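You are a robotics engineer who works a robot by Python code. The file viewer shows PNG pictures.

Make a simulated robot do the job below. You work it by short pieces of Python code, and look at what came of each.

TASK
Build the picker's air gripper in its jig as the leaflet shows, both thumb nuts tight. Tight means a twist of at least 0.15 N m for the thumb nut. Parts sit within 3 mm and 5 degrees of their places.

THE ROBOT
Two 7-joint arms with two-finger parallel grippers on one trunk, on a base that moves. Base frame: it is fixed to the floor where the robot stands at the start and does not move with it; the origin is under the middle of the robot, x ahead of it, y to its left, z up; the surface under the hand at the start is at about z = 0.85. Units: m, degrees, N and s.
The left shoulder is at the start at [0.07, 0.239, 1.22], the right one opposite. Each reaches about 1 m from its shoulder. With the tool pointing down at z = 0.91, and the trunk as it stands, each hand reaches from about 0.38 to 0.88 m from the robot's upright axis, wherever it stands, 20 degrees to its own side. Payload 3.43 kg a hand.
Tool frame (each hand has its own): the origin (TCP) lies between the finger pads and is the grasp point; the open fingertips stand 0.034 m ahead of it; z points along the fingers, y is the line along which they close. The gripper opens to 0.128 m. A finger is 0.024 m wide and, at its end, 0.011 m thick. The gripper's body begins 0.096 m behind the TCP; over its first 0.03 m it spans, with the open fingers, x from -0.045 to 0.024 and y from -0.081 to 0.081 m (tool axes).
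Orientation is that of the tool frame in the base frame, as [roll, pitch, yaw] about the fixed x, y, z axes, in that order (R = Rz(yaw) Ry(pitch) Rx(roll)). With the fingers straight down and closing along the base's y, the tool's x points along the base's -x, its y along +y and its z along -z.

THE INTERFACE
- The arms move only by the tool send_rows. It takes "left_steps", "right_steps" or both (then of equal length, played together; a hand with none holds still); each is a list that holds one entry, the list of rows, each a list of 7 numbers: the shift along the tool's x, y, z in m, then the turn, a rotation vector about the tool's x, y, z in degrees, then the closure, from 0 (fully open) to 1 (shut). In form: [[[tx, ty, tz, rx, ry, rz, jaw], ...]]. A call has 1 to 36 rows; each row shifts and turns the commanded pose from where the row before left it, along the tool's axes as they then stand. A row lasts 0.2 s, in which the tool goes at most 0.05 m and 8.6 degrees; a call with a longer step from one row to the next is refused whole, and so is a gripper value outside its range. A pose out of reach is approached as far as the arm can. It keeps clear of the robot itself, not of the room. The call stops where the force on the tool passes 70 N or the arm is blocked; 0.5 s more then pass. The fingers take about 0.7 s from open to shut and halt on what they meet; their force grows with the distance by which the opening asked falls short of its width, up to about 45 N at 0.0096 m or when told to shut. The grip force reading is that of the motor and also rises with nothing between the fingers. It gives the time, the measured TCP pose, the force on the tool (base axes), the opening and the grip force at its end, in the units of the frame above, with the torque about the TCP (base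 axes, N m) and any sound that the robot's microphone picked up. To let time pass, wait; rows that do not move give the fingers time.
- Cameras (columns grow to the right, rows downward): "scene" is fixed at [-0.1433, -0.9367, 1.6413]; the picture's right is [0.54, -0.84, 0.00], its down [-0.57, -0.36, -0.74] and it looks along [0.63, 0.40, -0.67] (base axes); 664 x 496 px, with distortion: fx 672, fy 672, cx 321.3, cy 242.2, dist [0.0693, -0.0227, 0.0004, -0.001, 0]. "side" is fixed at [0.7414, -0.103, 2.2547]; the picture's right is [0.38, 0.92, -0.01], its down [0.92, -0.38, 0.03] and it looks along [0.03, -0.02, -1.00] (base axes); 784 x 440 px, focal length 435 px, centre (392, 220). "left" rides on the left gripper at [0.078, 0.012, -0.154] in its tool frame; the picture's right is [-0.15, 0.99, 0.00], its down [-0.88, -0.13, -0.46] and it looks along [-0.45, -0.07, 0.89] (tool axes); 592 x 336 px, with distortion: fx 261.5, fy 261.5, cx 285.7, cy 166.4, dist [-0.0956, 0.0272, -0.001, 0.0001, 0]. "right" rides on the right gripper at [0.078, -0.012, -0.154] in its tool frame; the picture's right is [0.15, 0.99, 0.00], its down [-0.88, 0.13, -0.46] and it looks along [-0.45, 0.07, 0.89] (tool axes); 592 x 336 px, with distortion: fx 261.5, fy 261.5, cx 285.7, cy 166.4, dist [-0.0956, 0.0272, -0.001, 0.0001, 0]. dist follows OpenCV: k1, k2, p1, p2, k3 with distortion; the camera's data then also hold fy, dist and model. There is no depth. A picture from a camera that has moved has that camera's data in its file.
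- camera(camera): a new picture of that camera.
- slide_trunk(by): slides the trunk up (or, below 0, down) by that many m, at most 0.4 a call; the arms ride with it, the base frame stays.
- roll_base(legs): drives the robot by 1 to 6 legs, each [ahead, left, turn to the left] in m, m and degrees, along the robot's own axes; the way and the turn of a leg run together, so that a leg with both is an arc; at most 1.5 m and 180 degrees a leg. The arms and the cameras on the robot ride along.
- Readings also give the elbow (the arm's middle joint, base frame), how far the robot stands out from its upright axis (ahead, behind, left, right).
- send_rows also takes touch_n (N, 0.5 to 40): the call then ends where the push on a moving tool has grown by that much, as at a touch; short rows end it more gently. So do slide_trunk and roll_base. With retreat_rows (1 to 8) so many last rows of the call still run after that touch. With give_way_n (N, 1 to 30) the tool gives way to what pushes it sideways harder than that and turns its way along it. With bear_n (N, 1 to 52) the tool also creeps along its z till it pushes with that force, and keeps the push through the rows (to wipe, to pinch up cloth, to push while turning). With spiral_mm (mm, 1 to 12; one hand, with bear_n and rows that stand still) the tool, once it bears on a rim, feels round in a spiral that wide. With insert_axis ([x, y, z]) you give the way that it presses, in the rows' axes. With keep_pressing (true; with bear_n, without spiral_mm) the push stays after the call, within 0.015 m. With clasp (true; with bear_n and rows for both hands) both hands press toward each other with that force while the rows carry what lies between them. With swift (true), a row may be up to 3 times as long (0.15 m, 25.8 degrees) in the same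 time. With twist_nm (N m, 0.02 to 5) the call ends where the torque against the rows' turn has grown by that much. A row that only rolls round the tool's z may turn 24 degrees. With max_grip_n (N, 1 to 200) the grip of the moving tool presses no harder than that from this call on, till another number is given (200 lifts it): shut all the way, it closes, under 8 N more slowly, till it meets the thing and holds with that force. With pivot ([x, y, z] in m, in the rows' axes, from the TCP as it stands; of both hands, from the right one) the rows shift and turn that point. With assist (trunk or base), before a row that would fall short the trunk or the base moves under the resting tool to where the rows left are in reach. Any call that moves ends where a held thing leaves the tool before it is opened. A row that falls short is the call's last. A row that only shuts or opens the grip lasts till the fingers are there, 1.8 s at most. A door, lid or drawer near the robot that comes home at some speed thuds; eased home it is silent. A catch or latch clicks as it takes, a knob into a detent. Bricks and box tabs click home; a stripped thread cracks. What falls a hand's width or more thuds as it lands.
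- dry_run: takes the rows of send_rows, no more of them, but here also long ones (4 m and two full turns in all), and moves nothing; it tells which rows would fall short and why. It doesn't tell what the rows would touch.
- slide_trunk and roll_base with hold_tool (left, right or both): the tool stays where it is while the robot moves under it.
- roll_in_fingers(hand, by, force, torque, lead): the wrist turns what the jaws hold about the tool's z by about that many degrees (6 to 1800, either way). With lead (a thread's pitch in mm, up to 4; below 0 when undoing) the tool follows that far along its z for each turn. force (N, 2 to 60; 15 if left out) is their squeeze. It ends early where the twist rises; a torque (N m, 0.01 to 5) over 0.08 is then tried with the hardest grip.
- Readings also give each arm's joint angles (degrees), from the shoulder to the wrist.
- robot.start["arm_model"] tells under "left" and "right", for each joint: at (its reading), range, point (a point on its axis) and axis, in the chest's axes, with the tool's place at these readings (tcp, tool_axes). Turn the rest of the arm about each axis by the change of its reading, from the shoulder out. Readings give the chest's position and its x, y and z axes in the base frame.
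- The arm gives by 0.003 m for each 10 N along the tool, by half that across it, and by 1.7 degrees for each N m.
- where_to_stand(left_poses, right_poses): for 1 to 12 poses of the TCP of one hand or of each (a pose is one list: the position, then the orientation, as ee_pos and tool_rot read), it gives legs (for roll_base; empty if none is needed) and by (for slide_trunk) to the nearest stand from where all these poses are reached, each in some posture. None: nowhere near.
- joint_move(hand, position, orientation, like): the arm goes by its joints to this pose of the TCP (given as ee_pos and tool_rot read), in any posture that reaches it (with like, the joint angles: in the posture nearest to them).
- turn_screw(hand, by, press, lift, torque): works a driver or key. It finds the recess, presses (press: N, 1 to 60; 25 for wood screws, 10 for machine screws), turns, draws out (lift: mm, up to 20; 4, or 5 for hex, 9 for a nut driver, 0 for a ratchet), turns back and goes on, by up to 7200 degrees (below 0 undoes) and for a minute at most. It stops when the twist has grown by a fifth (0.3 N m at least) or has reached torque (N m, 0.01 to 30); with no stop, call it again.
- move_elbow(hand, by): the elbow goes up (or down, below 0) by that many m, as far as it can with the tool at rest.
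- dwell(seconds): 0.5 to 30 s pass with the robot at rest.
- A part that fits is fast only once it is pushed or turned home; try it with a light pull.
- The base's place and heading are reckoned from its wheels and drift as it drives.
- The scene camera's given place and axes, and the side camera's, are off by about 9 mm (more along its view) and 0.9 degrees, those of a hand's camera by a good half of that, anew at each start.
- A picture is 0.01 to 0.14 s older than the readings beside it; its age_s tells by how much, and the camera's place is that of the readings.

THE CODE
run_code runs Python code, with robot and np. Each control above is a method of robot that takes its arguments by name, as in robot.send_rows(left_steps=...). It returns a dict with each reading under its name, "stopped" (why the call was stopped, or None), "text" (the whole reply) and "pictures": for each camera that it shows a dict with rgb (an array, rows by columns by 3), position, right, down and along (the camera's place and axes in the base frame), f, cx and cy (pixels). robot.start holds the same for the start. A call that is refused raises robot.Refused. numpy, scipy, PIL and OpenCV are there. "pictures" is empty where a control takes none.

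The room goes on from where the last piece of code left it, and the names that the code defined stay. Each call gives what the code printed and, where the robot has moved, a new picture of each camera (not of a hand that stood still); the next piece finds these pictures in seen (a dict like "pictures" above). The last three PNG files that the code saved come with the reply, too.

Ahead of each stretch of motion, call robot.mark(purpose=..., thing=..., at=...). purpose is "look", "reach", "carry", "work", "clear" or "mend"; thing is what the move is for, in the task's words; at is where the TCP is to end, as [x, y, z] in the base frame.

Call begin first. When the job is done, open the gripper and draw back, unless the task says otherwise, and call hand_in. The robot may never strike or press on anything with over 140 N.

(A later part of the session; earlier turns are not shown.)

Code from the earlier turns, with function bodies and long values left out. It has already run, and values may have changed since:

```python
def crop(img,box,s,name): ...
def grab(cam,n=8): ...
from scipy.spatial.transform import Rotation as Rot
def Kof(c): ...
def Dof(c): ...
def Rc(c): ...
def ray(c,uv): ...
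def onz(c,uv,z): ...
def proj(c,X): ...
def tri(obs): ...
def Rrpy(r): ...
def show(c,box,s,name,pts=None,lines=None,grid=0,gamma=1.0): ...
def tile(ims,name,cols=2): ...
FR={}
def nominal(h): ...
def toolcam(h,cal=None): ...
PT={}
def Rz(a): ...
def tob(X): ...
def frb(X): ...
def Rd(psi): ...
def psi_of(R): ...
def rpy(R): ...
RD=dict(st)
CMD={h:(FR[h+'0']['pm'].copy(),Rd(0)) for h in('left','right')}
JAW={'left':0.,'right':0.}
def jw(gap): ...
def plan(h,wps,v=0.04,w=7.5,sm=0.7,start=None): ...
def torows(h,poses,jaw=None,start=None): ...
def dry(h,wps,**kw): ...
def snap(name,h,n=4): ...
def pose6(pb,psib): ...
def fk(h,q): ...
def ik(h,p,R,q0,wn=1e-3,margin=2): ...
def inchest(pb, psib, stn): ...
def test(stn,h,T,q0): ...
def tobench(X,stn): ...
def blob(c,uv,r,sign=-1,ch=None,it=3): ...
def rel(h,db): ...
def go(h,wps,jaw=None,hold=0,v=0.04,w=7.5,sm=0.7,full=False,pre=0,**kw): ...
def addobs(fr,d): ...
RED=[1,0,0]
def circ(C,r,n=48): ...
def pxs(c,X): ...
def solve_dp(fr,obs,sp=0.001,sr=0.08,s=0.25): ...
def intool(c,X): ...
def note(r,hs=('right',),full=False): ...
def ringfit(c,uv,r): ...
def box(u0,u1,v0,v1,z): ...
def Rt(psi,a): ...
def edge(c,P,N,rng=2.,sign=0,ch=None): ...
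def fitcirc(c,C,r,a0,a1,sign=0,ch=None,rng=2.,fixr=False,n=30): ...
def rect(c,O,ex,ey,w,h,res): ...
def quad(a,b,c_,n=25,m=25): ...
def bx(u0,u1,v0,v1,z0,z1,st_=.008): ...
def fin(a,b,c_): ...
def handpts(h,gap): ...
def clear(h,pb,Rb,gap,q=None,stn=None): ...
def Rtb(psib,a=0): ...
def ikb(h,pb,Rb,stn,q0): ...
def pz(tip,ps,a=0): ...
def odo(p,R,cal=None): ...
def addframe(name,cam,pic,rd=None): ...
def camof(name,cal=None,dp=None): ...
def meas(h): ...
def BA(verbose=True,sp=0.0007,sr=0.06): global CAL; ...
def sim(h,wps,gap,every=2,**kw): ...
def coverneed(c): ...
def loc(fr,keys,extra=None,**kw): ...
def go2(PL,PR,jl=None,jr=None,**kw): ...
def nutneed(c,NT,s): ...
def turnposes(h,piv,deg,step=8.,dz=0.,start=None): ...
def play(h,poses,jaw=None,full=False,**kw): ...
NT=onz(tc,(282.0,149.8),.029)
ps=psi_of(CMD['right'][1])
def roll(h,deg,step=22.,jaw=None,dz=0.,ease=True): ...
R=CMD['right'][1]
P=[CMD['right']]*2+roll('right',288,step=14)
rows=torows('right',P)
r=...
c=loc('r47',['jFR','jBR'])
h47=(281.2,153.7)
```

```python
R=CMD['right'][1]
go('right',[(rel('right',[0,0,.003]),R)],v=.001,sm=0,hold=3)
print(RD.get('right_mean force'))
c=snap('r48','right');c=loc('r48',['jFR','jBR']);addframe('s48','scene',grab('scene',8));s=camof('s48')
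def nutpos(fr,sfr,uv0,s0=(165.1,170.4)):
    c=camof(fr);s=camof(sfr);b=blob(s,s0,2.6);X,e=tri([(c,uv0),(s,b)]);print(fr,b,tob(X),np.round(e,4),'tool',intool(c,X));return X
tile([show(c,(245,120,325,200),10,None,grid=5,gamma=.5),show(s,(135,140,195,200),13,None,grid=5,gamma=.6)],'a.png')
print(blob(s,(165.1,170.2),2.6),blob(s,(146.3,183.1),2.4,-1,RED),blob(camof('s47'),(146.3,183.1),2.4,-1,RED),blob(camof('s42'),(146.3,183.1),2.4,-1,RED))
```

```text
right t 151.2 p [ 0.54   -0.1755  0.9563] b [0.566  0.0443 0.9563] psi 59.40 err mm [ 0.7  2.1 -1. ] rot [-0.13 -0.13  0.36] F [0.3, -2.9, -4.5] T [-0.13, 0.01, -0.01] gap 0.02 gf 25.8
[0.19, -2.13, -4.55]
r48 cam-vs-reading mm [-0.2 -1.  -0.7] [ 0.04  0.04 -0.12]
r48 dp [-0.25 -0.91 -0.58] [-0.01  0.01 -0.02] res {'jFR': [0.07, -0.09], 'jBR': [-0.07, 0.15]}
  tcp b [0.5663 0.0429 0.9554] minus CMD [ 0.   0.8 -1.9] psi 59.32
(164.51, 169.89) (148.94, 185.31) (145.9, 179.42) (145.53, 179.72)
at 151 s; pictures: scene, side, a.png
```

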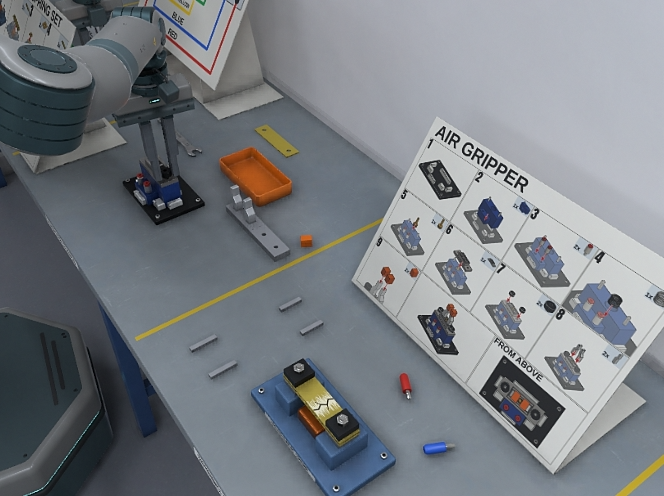

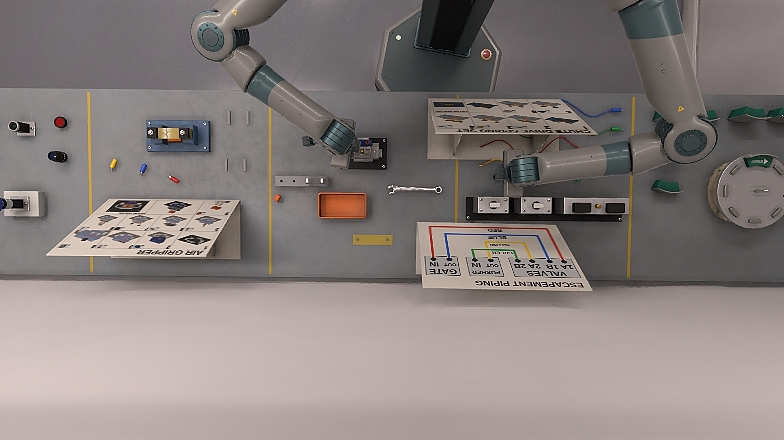

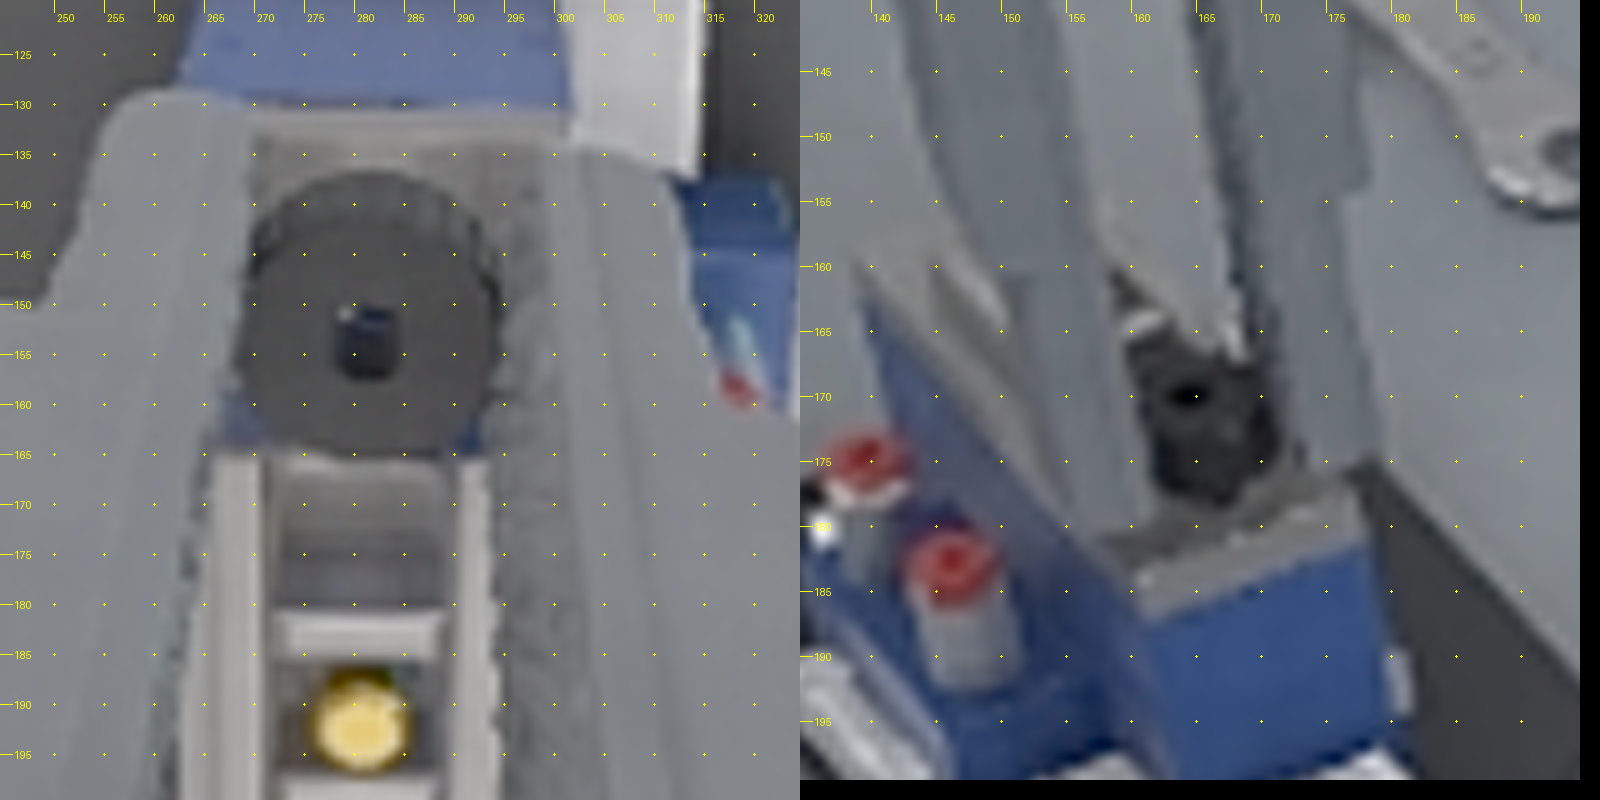

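```python
c=snap('r70','right')
addframe('s70','scene',grab('scene'))
cs=camof('s70')
show(c,(180,60,400,260),4,'a.png')
show(cs,(120,120,230,230),8,'b.png')
cl=snap('l70','left')
show(cl,(0,0,592,336),2,'c.png')
```

```text
r70 cam-vs-reading mm [-0.2 -1.  -0.7] [ 0.04  0.04 -0.12]
l70 cam-vs-reading mm [-1.2 -0.5  1.1] [ 0.01  0.01 -0.05]
at 151 s; pictures: a.png, b.png, c.png
```

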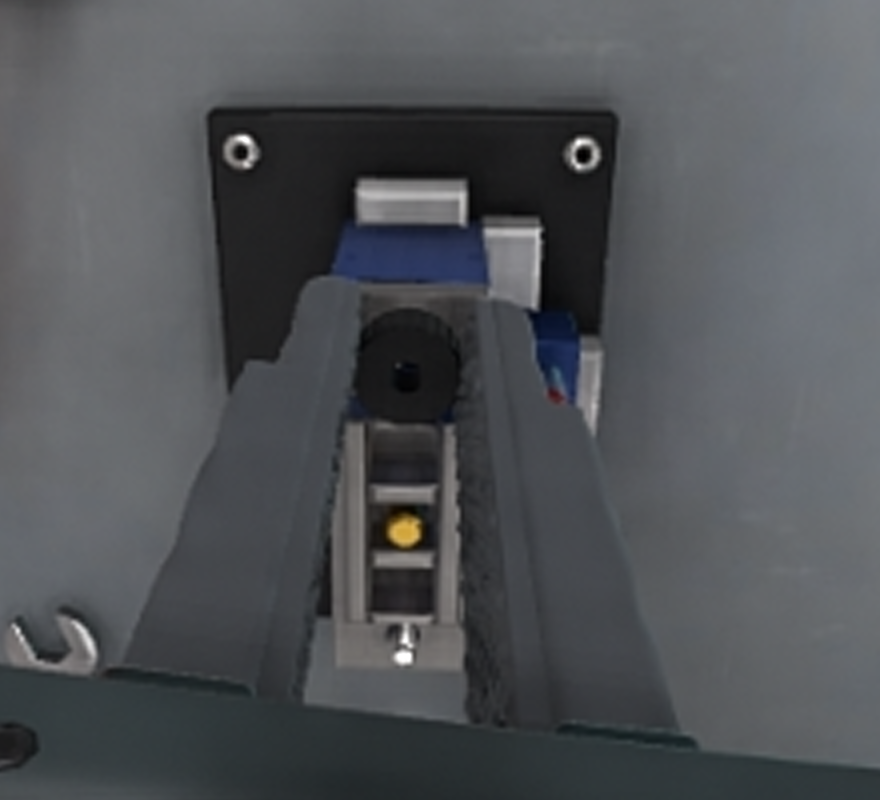

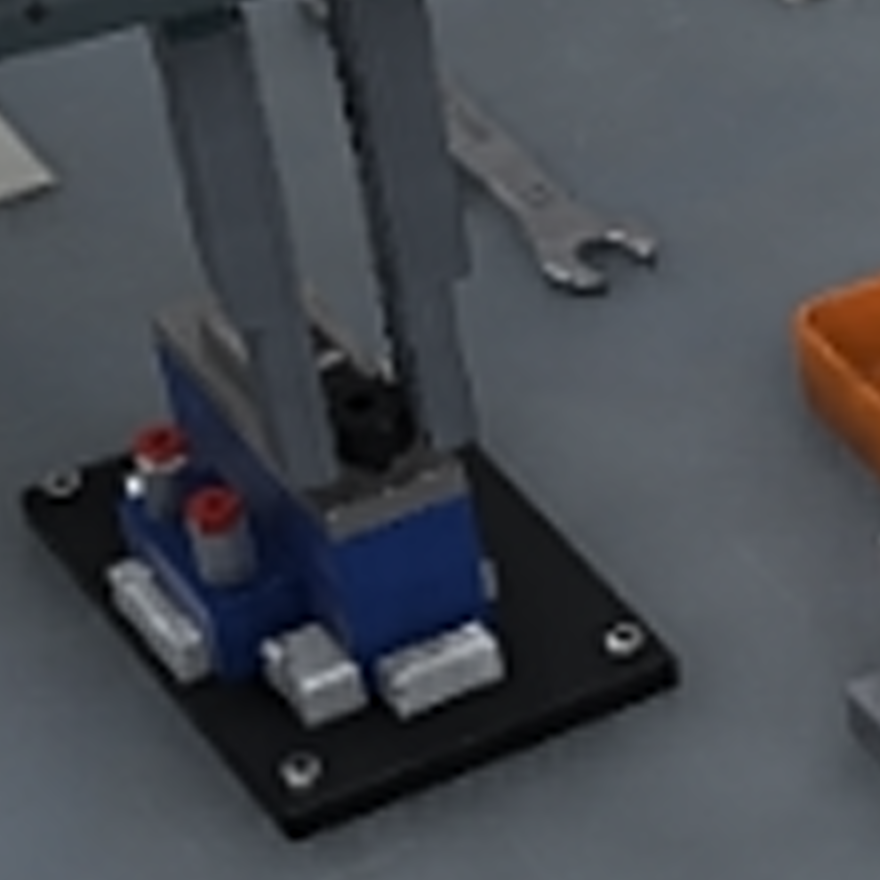

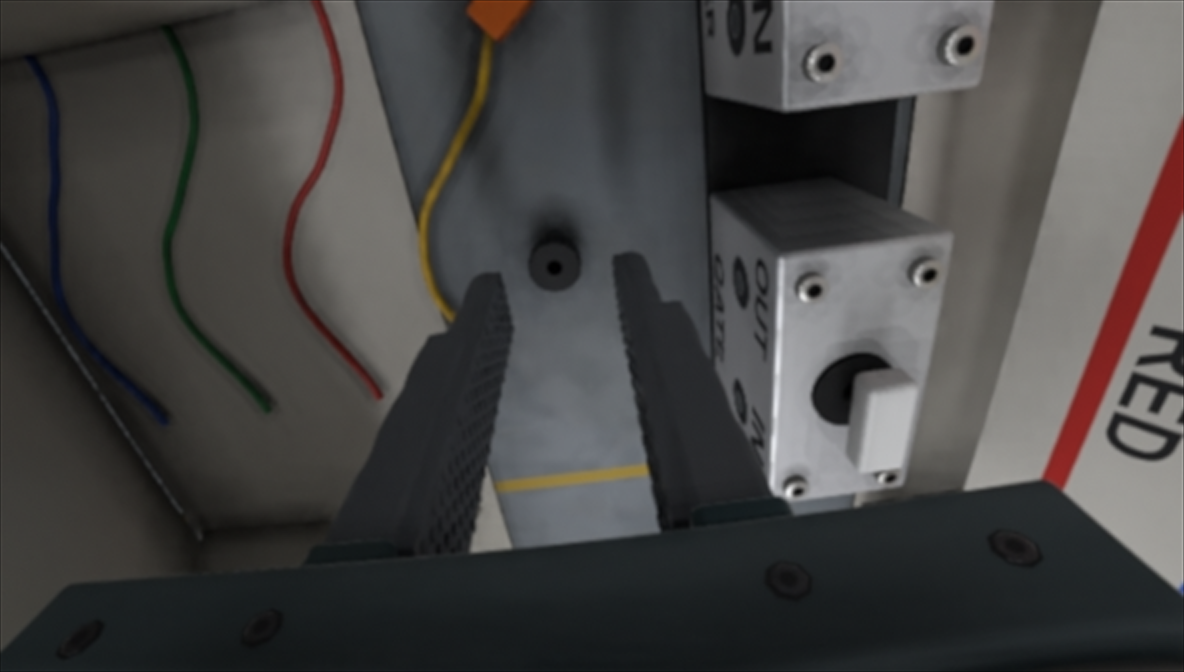

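```python
r=loc('r70',['jFR','jBR'])
c=camof('r70');print('tcp',tob(c['tp']),'cmd',tob(CMD['right'][0]),'meas',tob(meas('right')[0]))
print(psi_of(c['tR']),c['tR'][:,2])
b=blob(c,(281.2,154),3.3,-1,[1,1,0]);print(b)
X=nutpos('r70','s70',b,(164.5,170.2))
for z in(.927,.929,.931): print(z,tob(onz(c,b,z)))
pt=blob(c,(281,192.3),4,1,[1,1,-2]);print(pt,tob(onz(c,pt,.9232)))
show(c,(250,120,320,240),8,'a.png',pts=[b,pt],gamma=.55)
show(camof('s70'),(135,145,195,205),14,'b.png',gamma=.55)
```

```text
r70 dp [-0.26 -0.91 -0.58] [-0.01  0.01 -0.02] res {'jFR': [0.07, -0.08], 'jBR': [-0.07, 0.15]}
  tcp b [0.5662 0.0429 0.9554] minus CMD [ 0.   0.8 -1.9] psi 59.32
tcp [0.5662 0.0429 0.9554] cmd [0.5662 0.0421 0.9573] meas [0.566  0.0443 0.9563]
59.31906922218383 [-0.0012 -0.0056 -1.    ]
(281.0, 154.95)
r70 (164.47, 169.9) [0.5671 0.0468 0.929 ] [0. 0.] tool [-0.0042 -0.0002  0.0263]
0.927 [0.5672 0.0477 0.927 ]
0.929 [0.5671 0.0468 0.929 ]
0.931 [0.5671 0.0459 0.931 ]
(280.76, 192.45) [0.5675 0.0843 0.9232]
at 151 s; pictures: a.png, b.png
```

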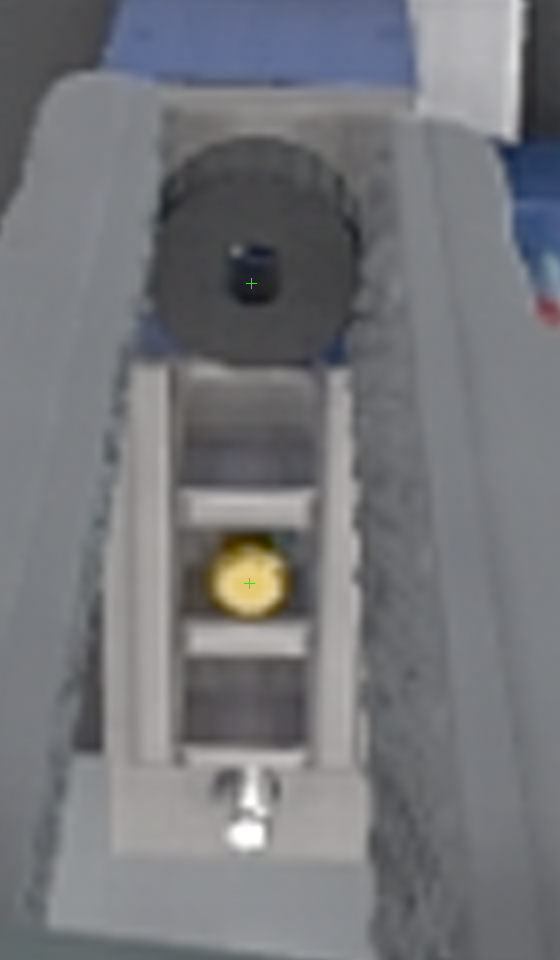

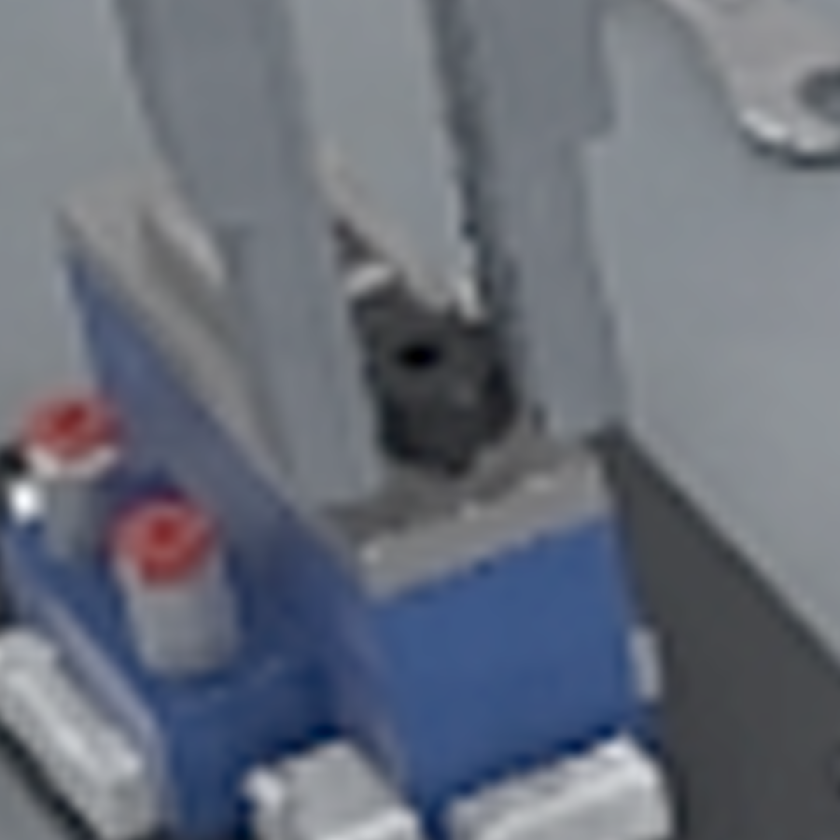

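```python
h='right'
tgt=frb([.5669,.0447,.9587])
robot.mark(purpose='work',thing='right thumb nut',at=[float(x) for x in tgt])
p,R=CMD[h];Rv=Rd(psi_of(R))
poses=[(p+[0,0,-.0018],R),(p+[0,0,-.0018],R),(p+[0,0,-.0018],R),(p+[0,0,-.0018],R),((p+tgt)/2+[0,0,.0005],Rv),(tgt,Rv)]
r=play(h,poses,jaw=[(2,jw(.029))])
c=snap('r71','right');c=loc('r71',['jFR','jBR'])
addframe('s71','scene',grab('scene'))
show(c,(240,110,330,240),7,'a.png',gamma=.55)
show(camof('s71'),(135,145,195,205),14,'b.png',gamma=.55)
```

```text
right t 152.9 p [ 0.5422 -0.174   0.9612] b [0.5675 0.0465 0.9612] psi 59.50 err mm [1.3 1.5 2.5] rot [ 0.18 -0.26  0.46] F [0.4, 0.0, -0.5] T [-0.03, 0.01, 0.02] gap 0.029 gf 0.1
r71 cam-vs-reading mm [-0.6 -0.1 -0.5] [ 0.   -0.02 -0.15]
r71 dp [-0.46 -0.77 -1.36] [-0.    0.01 -0.02] res {'jFR': [0.19, -0.1], 'jBR': [-0.2, 0.18]}
  tcp b [0.5671 0.0455 0.9596] minus CMD [0.2 0.8 0.9] psi 59.40
at 153 s; pictures: scene, right, side, a.png, b.png
```

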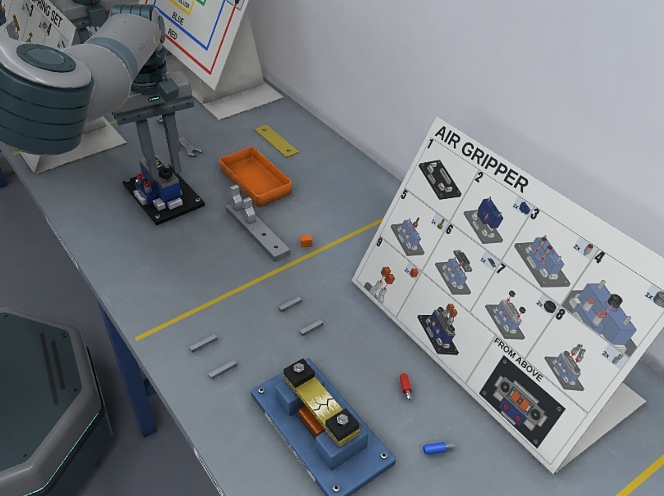

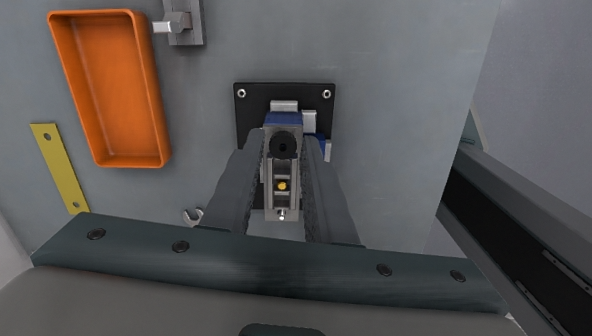

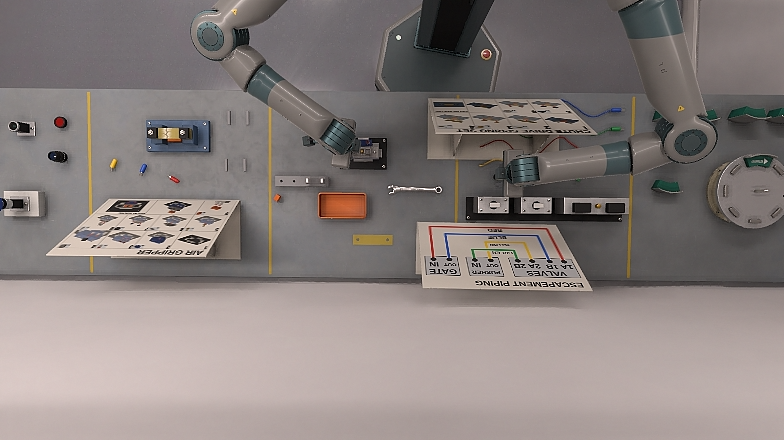

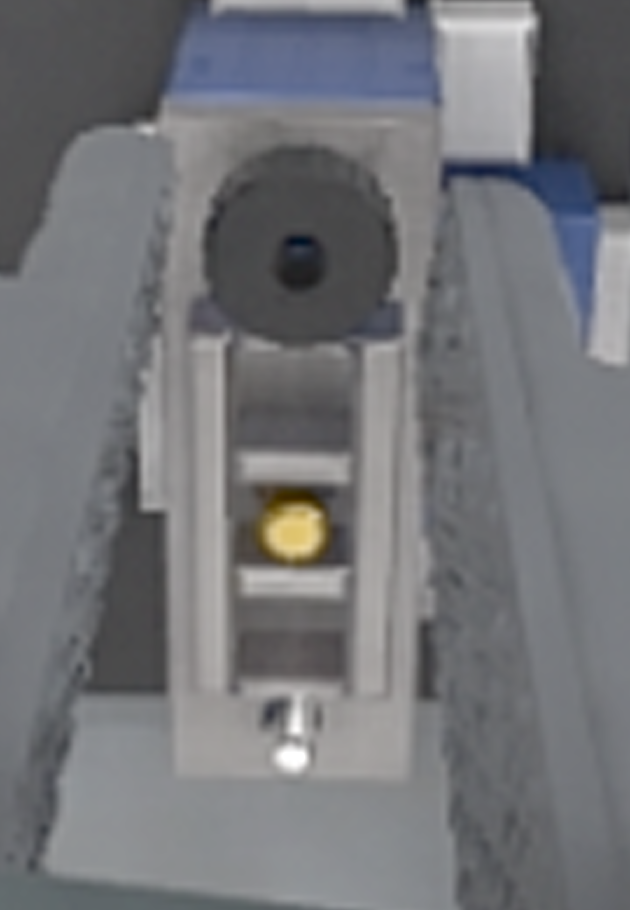

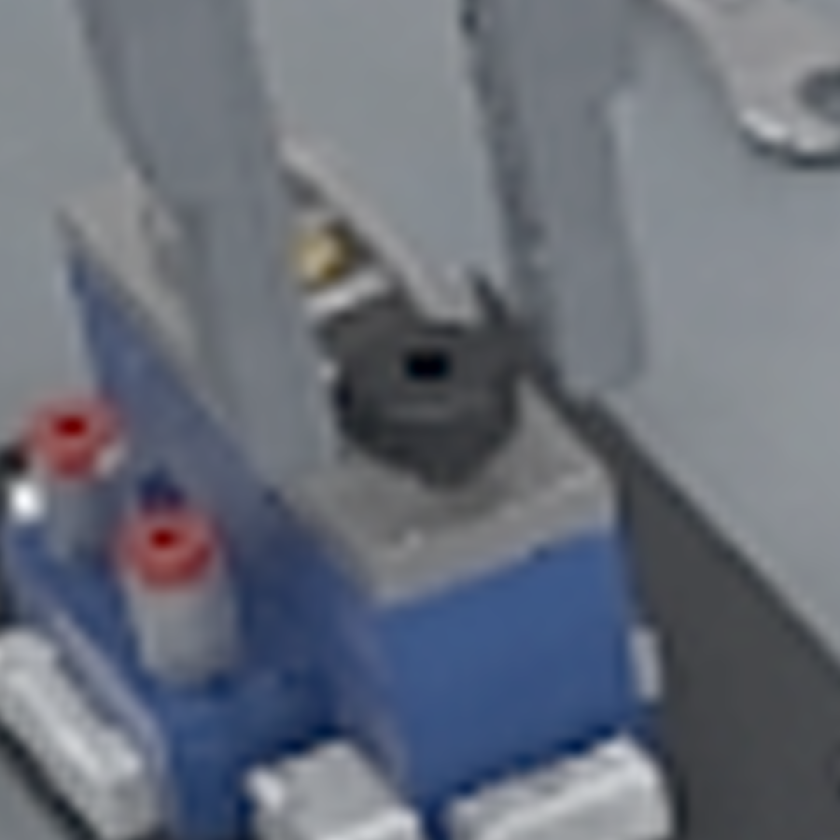

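```python
c=camof('r71')
b=blob(c,(282.5,147),3.3,-1,[1,1,1]);print(b)
X=nutpos('r71','s71',b,(165.0,170.6))
for z in(.926,.928,.930): print(z,tob(onz(c,b,z)))
pt=blob(c,(281.5,185),4,1,[1,1,-2]);print(pt,tob(onz(c,pt,.9232)))
show(c,(260,120,310,175),14,'a.png',pts=[b,pt],lines=[proj(c,circ(X,.01065))],gamma=.5)
```

```text
(282.47, 148.52)
r71 (165.06, 170.6) [0.5674 0.0466 0.9275] [0.0004 0.0004] tool [-0.001  -0.      0.0321]
0.926 [0.5671 0.0474 0.926 ]
0.928 [0.567  0.0466 0.928 ]
0.93 [0.567  0.0457 0.93  ]
(281.64, 185.58) [0.5677 0.0832 0.9232]
at 153 s; pictures: a.png
```

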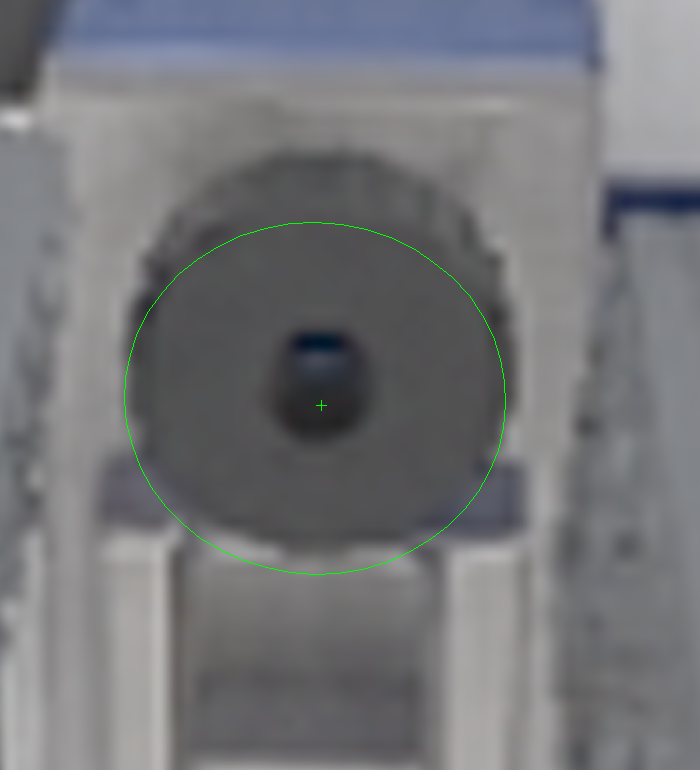

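```python
c=camof('r71')
for x in(268.5,294.5):
    A=onz(c,(x,152.6),.9095);print(tob(A),[ (z,round(float(tob(onz(c,(x,157.4),z))[1]),4)) for z in(.917,.919,.921)])
X0=nutpos('r71','s71',(282.4,147.0),(165.0,170.6))
h='right'
robot.mark(purpose='work',thing='right thumb nut',at=[float(x) for x in rel(h,[0,0,-.002])])
r=play(h,[(rel(h,[0,-.0002,-.0018]),CMD[h][1])])
r=robot.roll_in_fingers(hand='right',by=360,force=15)
print(r['text'])
note(r,('right',))
```

```text
[0.5795 0.0585 0.9095] [(0.917, 0.0595), (0.919, 0.0586), (0.921, 0.0577)]
[0.557  0.0582 0.9095] [(0.917, 0.0592), (0.919, 0.0583), (0.921, 0.0574)]
r71 (165.06, 170.6) [0.5671 0.045  0.9285] [0.0001 0.0001] tool [ 0.0006 -0.      0.031 ]
right t 153.5 p [ 0.5435 -0.1738  0.9598] b [0.5687 0.0472 0.9598] psi 59.50 err mm [2.7 1.8 2.9] rot [ 0.18 -0.26  0.46] F [-0.7, -1.1, -0.8] T [0.02, -0.04, 0.0] gap 0.029 gf 0.0
time: 171.3
left_ee_pos: [0.7831, 0.2321, 0.9242]
left_tool_rot: [179.9, 0.1, 68.7]
left_force: [0.6, -0.6, 0.5]
left_mean force: [0.12, 0.05, -0.12]
left_ft_torque: [0.02, 0.01, 0.0]
left_finger_gap: 0.038
left_gripper_force: 0.1
left_joint angles: [72.7, 43.4, -106.2, 109.7, 67.0, -68.5, -7.1]
left_elbow: [0.826, 0.543, 1.2982]
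right_ee_pos: [0.5456, -0.1738, 0.9587]
right_tool_rot: [180.0, -0.6, 60.8]
right_force: [0.2, -0.5, -1.4]
right_mean force: [-0.41, -0.64, 0.1]
right_ft_torque: [0.01, -0.03, 0.02]
right_finger_gap: 0.0327
right_gripper_force: 0.1
right_joint angles: [33.5, 37.3, -43.9, 110.8, 51.3, -105.7, 137.3]
right_elbow: [0.217, -0.251, 1.1218]
trunk travel left (down, up): [-0.884, 0.056]
robot x, y, heading: [0.2312, 0.3098, -31.8]
stands out: [0.588, 0.299, 0.589, 0.567]
chest position: [0.2339, 0.3052, 1.4046]
chest axes: [[0.8515, -0.5244, -0.0038], [0.5244, 0.8515, 0.0], [0.0032, -0.002, 1.0]]
fingers rolled: 360.0
strokes: 3
right t 171.3 p [ 0.5411 -0.1734  0.9589] b [0.5663 0.0467 0.9589] psi -120.40 err mm [0.3 2.3 2. ] rot [   0.51    0.77 -179.44] F [0.2, -0.5, -1.4] T [0.01, -0.03, 0.02] gap 0.0327 gf 0.1
at 171 s; pictures: scene, right, side
```

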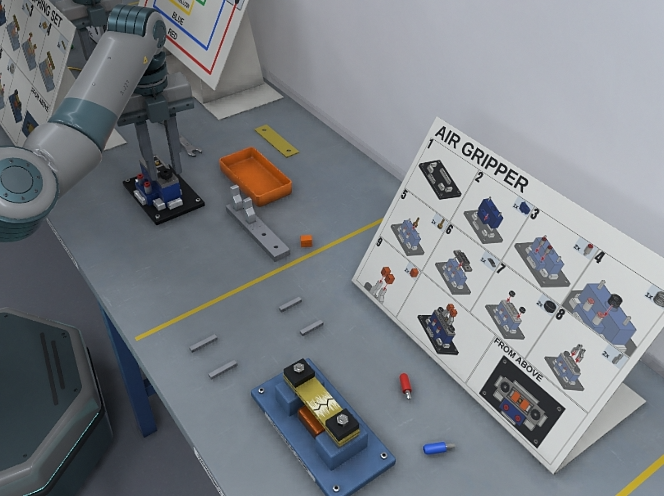

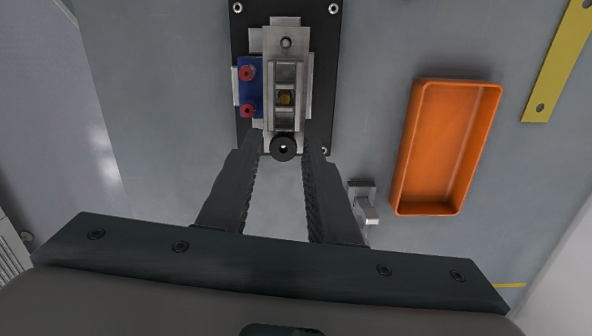

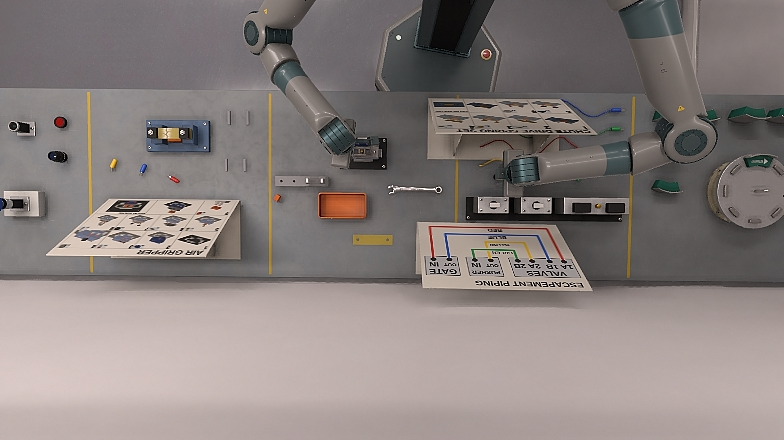

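```python
h='right'
CMD[h]=(CMD[h][0],Rz(-180)@CMD[h][1]);JAW[h]=jw(.0327)
c=snap('r72','right');c=loc('r72',['jFL','jBL','fR','fL'])
addframe('s72','scene',grab('scene'))
show(c,(240,10,330,170),6,'a.png',gamma=.7,grid=10)
show(camof('s72'),(135,145,195,205),14,'b.png',gamma=.55,grid=10)
show(c,(258,110,312,170),14,'c.png',gamma=.55,grid=10)
```

```text
r72 cam-vs-reading mm [-0.3 -1.5 -0.7] [-0.1   0.06 -0.  ]
r72 dp [ 0.09 -0.69  0.24] [ 0.01 -0.01 -0.  ] res {'jFL': [-0.48, 0.44], 'jBL': [0.32, 0.0], 'fR': [-0.34, -0.2], 'fL': [0.42, -0.17]}
  tcp b [0.5667 0.0453 0.9587] minus CMD [-0.2  0.8  1.8] psi -120.41
at 171 s; pictures: a.png, b.png, c.png
```

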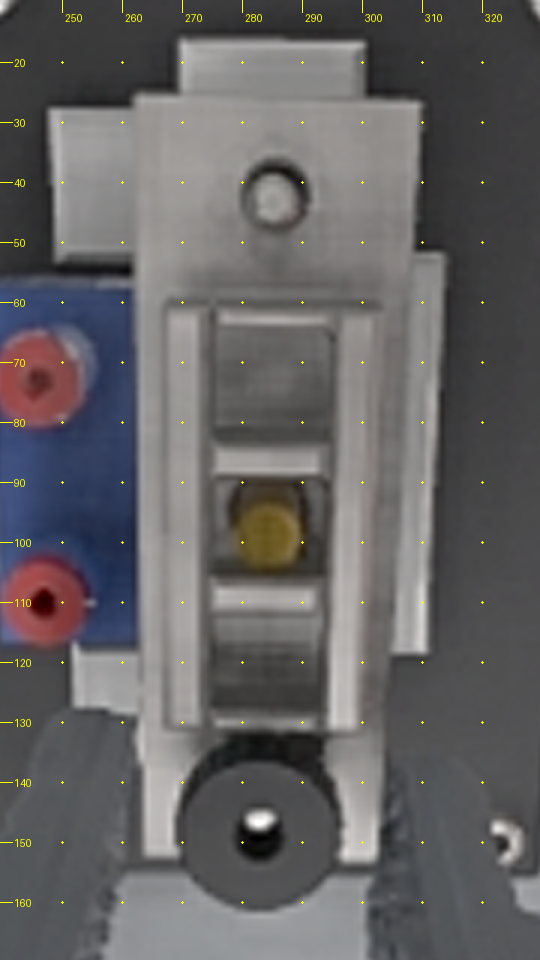

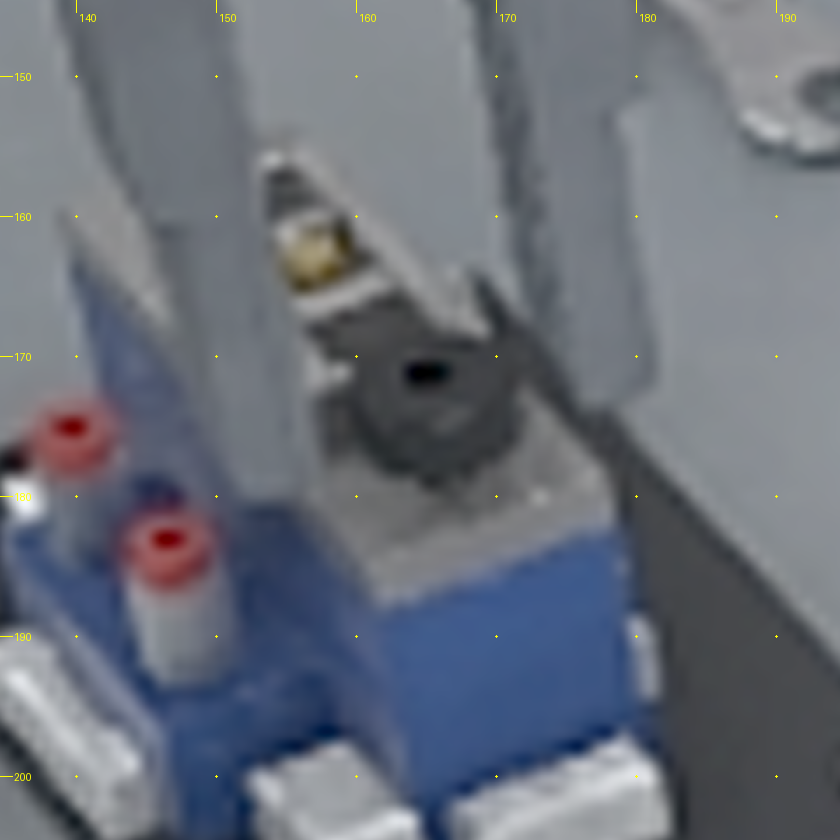

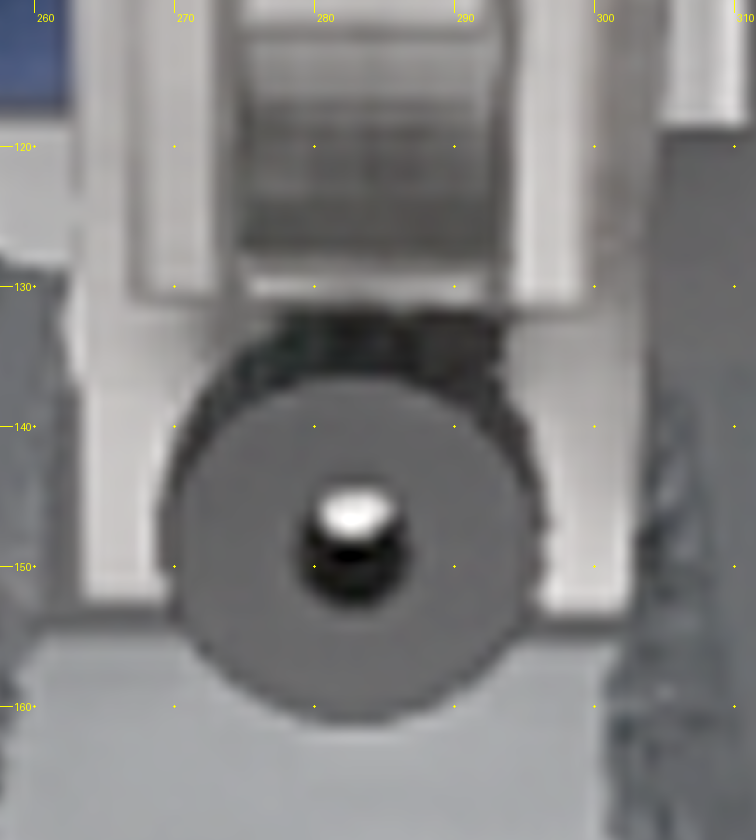

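```python
c1=camof('r71');c2=camof('r72')
for a,b in(((267.2,157.4),(299.3,131.2)),((297.2,157.8),(267.4,131.0)),((281.64,185.58),(284.3,98.6)),((266.8,208.6),(301.8,60.6)),((295.2,209.0),(267.6,60.2))):
    X,e=tri([(c1,a),(c2,b)]);print(tob(X),np.round(e,4))
X1=nutpos('r72','s72',(282.7,148.7),(165.0,171.0))
for z in(.925,.926,.927,.928):
    C,r_,s=fitcirc(c2,frb([.567,.045,z]) if False else onz(c2,(282.7,148.7),z),.0105,150,390,0);print(z,tob(C),r_,s)
for z in(.927,.928,.929):
    C,r_,s=fitcirc(c1,onz(c1,(282.4,147.0),z),.0105,-30,210,0);print('r71',z,tob(C),r_,s)
```

```text
[0.5798 0.0573 0.9219] [0.0001 0.0001]
[0.5551 0.0572 0.9221] [0. 0.]
[0.5679 0.0828 0.9239] [0.0001 0.0001]
[0.5806 0.1091 0.9215] [0.0007 0.0007]
[0.5557 0.1091 0.9214] [0.0003 0.0003]
r72 (165.07, 171.29) [0.567  0.0446 0.9273] [0.0002 0.0002] tool [-0.0009  0.0004  0.0314]
0.925 [0.5671 0.0439 0.925 ] 0.011241180626994772 0.22509560177919807
0.926 [0.5671 0.0443 0.926 ] 0.01119365113276888 0.21333226193414503
0.927 [0.5672 0.0447 0.927 ] 0.011133708792466999 0.22175896194048067
0.928 [0.5672 0.0451 0.928 ] 0.011067477679259217 0.22243693977335774
r71 0.927 [0.5672 0.0451 0.927 ] 0.011148410138996805 0.2596330740140481
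r71 0.928 [0.5672 0.0447 0.928 ] 0.011092571450768621 0.2539460581785495
r71 0.929 [0.5671 0.0443 0.929 ] 0.011030745021725786 0.251905404396838
at 171 s; pictures: none, as the robot has not moved
```

```python
h='right'
robot.mark(purpose='work',thing='right thumb nut',at=[float(x) for x in rel(h,[0,0,-.0012])])
r=play(h,[(rel(h,[.0003,-.0004,-.0012]),CMD[h][1])])
c=snap('r73','right');c=loc('r73',['jFL','jBL','fR','fL'])
z=c['tp'][2]
if .9569<z<.9583:
    r=robot.roll_in_fingers(hand='right',by=720,force=15)
    print('\n'.join(l for l in r['text'].split('\n') if not l.startswith('left')))
    note(r,('right',))
    c=snap('r74','right');addframe('s74','scene',grab('scene'))
    show(c,(200,0,380,240),4,'a.png',gamma=.7,grid=10)
    show(camof('s74'),(135,145,195,205),14,'b.png',gamma=.55,grid=10)
```

```text
right t 171.9 p [ 0.5414 -0.175   0.9583] b [0.5671 0.0453 0.9583] psi -120.40 err mm [0.4 1.1 2.6] rot [ 0.35 -0.36  0.56] F [-0.6, 0.5, -0.4] T [-0.01, -0.04, 0.01] gap 0.0327 gf 0.1
r73 cam-vs-reading mm [ 0.4 -1.4 -1.7] [-0.04  0.11 -0.04]
r73 dp [-0.34 -0.57  0.38] [0.02 0.   0.02] res {'jFL': [-0.28, 0.42], 'jBL': [0.37, 0.05], 'fR': [-0.23, -0.22], 'fL': [0.17, -0.2]}
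  tcp b [0.5675 0.0441 0.9578] minus CMD [ 0.3 -0.   2.1] psi -120.41
time: 217.9
right_ee_pos: [0.5467, -0.1754, 0.9587]
right_tool_rot: [179.9, -0.4, 60.3]
right_force: [-0.1, -0.1, -0.6]
right_mean force: [-0.06, -0.1, 0.01]
right_ft_torque: [-0.03, 0.01, 0.0]
right_finger_gap: 0.0327
right_gripper_force: 0.1
right_joint angles: [26.3, 29.2, -30.3, 110.6, 41.8, -114.9, 128.4]
right_elbow: [0.2262, -0.1989, 1.076]
trunk travel left (down, up): [-0.885, 0.055]
robot x, y, heading: [0.2311, 0.3098, -31.8]
stands out: [0.589, 0.299, 0.589, 0.517]
chest position: [0.2336, 0.3066, 1.4056]
chest axes: [[0.8515, -0.5243, -0.0037], [0.5243, 0.8515, -0.0002], [0.0032, -0.0018, 1.0]]
fingers rolled: 720.0
strokes: 5
right t 217.9 p [ 0.5422 -0.175   0.9589] b [0.5679 0.0456 0.9589] psi -120.90 err mm [1.2 1.1 3.2] rot [ 0.27 -0.31  0.06] F [-0.1, -0.1, -0.6] T [-0.03, 0.01, 0.0] gap 0.0327 gf 0.1
r74 cam-vs-reading mm [-1.4 -2.  -1.2] [-0.04  0.19 -0.08]
at 218 s; pictures: scene, side, a.png, b.png
```

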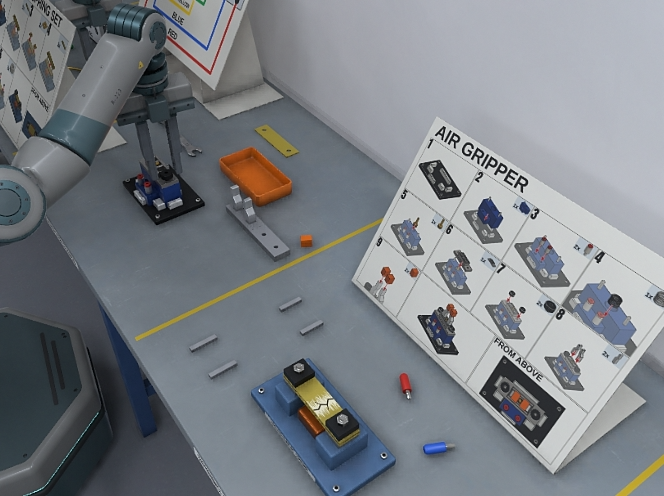

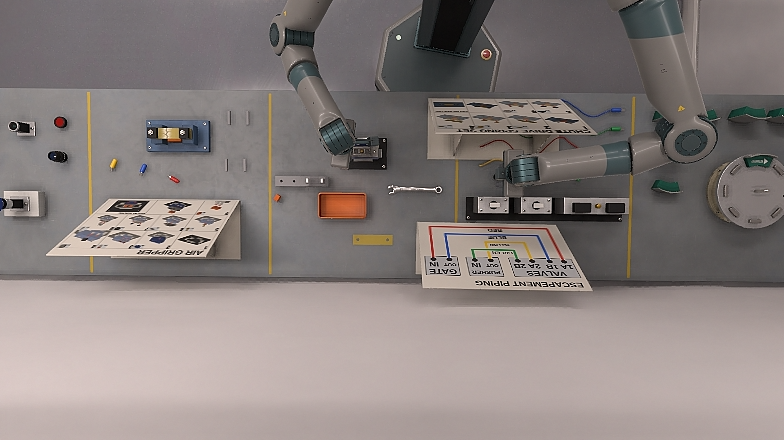

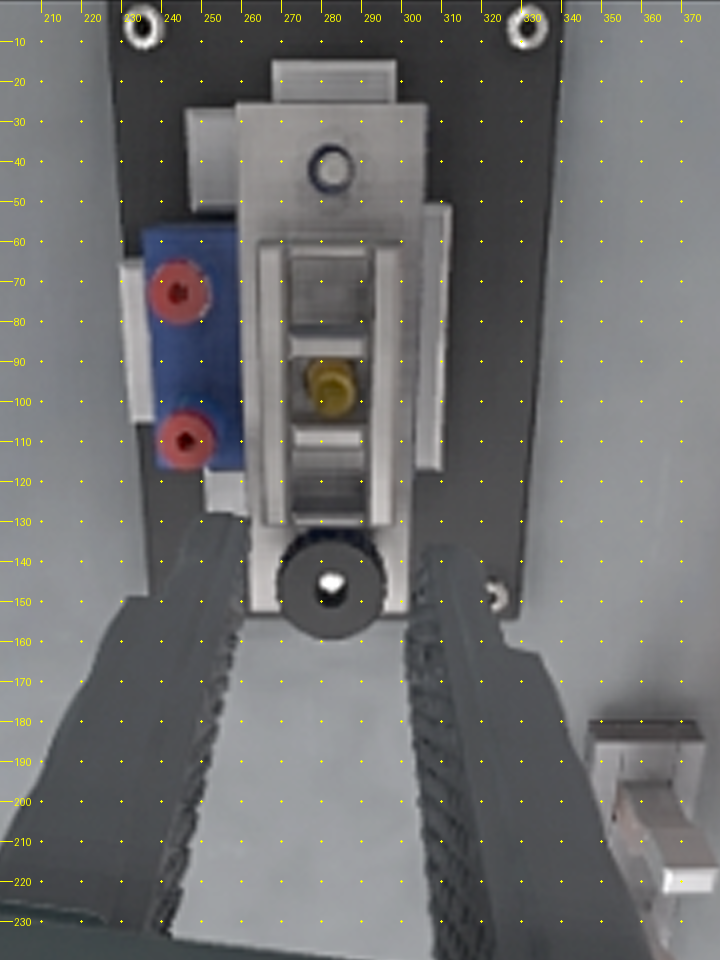

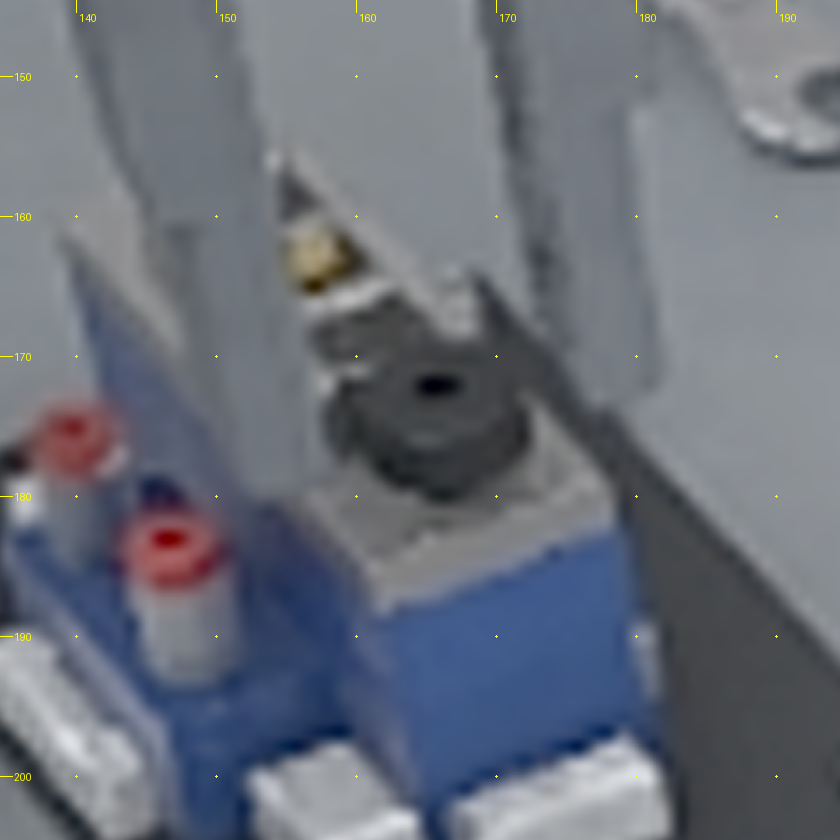

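```python
c=loc('r74',['jFL','jBL','fR','fL'])
for z in(.923,.924,.925,.926):
    C,r_,s=fitcirc(c,onz(c,(282.3,146.8),z),.0110,150,390,0);print(z,tob(C),round(r_,5),round(s,3))
X2=nutpos('r74','s74',(282.3,146.8),(165.6,172.0))
print([j['range'] for j in robot.start['arm_model']['right']['joints']] if 'joints' in robot.start['arm_model']['right'] else robot.start['arm_model']['right'])
for fr,uv in(('r72',(285.2,42.8)),('r74',(282.2,41.8))):
    cc=camof(fr);print(fr,tob(onz(cc,blob(cc,uv,3.5,1),.9185)))
for fr in('r72','r74'):
    cc=camof(fr);print(fr,{k:tob(onz(cc,FR[fr]['obs'][k],PT[k][2])) for k in FR[fr]['obs']})
```

```text
r74 dp [-0.04  0.49 -0.  ] [ 0.02 -0.    0.01] res {'jFL': [-0.37, 0.24], 'jBL': [0.33, 0.12], 'fR': [-0.01, -0.13], 'fL': [0.04, -0.17]}
  tcp b [0.5674 0.0449 0.9583] minus CMD [0.2 0.8 2.6] psi -120.94
0.923 [0.5675 0.0441 0.923 ] 0.01123 0.176
0.924 [0.5675 0.0446 0.924 ] 0.01117 0.183
0.925 [0.5675 0.0449 0.925 ] 0.01111 0.178
0.926 [0.5675 0.0454 0.926 ] 0.01104 0.177
r74 (165.77, 172.14) [0.5677 0.0448 0.925 ] [0.0002 0.0002] tool [-0.0002  0.0003  0.0333]
{'at': [-21.02, 131.41, 24.01, 118.63, 123.47, -70.41, 39.19], 'range': [[-66.0, 170.0], [-23.0, 147.0], [-147.0, 147.0], [2.0, 144.0], [-164.0, 164.0], [-115.0, 115.0], [-172.0, 172.0]], 'point': [[0.0653, -0.1623, 0.0008], [0.0653, -0.2384, 0.0008], [0.0955, -0.3347, 0.0804], [0.1973, -0.5507, 0.2647], [0.298, -0.5038, 0.2462], [0.4655, -0.3676, 0.1704], [0.4659, -0.3676, 0.1154]], 'axis': [[0.0, -1.0, 0.0008], [-0.9348, 0.0003, 0.3551], [0.2348, -0.7495, 0.619], [-0.1372, 0.6049, 0.7844], [0.7322, 0.5953, -0.331], [0.6322, -0.7748, 0.005], [0.0067, -0.001, -1.0]], 'slides': [False, False, False, False, False, False, False], 'tcp': [0.4671, -0.3678, -0.0656], 'tool_axes': [[-1.0, -0.0004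, -0.0067], [-0.0004, 1.0, -0.001], [0.0067, -0.001, -1.0]]}
r72 [0.568  0.1205 0.9185]
r74 [0.5679 0.1204 0.9185]
r72 {'jFL': array([0.5261, 0.1486, 0.8622]), 'jBL': array([0.6085, 0.1487, 0.862 ]), 'fR': array([0.5365, 0.0677, 0.8995]), 'fL': array([0.5372, 0.0976, 0.8992])}
r74 {'jFL': array([0.5262, 0.1487, 0.8622]), 'jBL': array([0.6085, 0.1486, 0.862 ]), 'fR': array([0.5368, 0.0677, 0.8995]), 'fL': array([0.5369, 0.0976, 0.8992])}
at 218 s; pictures: none, as the robot has not moved
```

```python
ims=[]
for fr,gap in(('r74',.0327),('l70',.038)):
    c=camof(fr);L=[]
    for s in(-1,1):
        Q=np.array([[.012,s*gap/2,0],[.012,s*gap/2,.034],[-.012,s*gap/2,.034],[-.012,s*gap/2,0]])
        L.append(proj(c,c['tp']+Q@c['tR'].T))
        Q=np.array([[.012,s*gap/2,.034],[.012,s*(gap/2+.011),.034]])
        L.append(proj(c,c['tp']+Q@c['tR'].T))
    ims.append(show(c,(215,110,345,215),7,None,lines=L,gamma=.5))
tile(ims,'a.png',1)
```

```text
at 218 s; pictures: a.png
```

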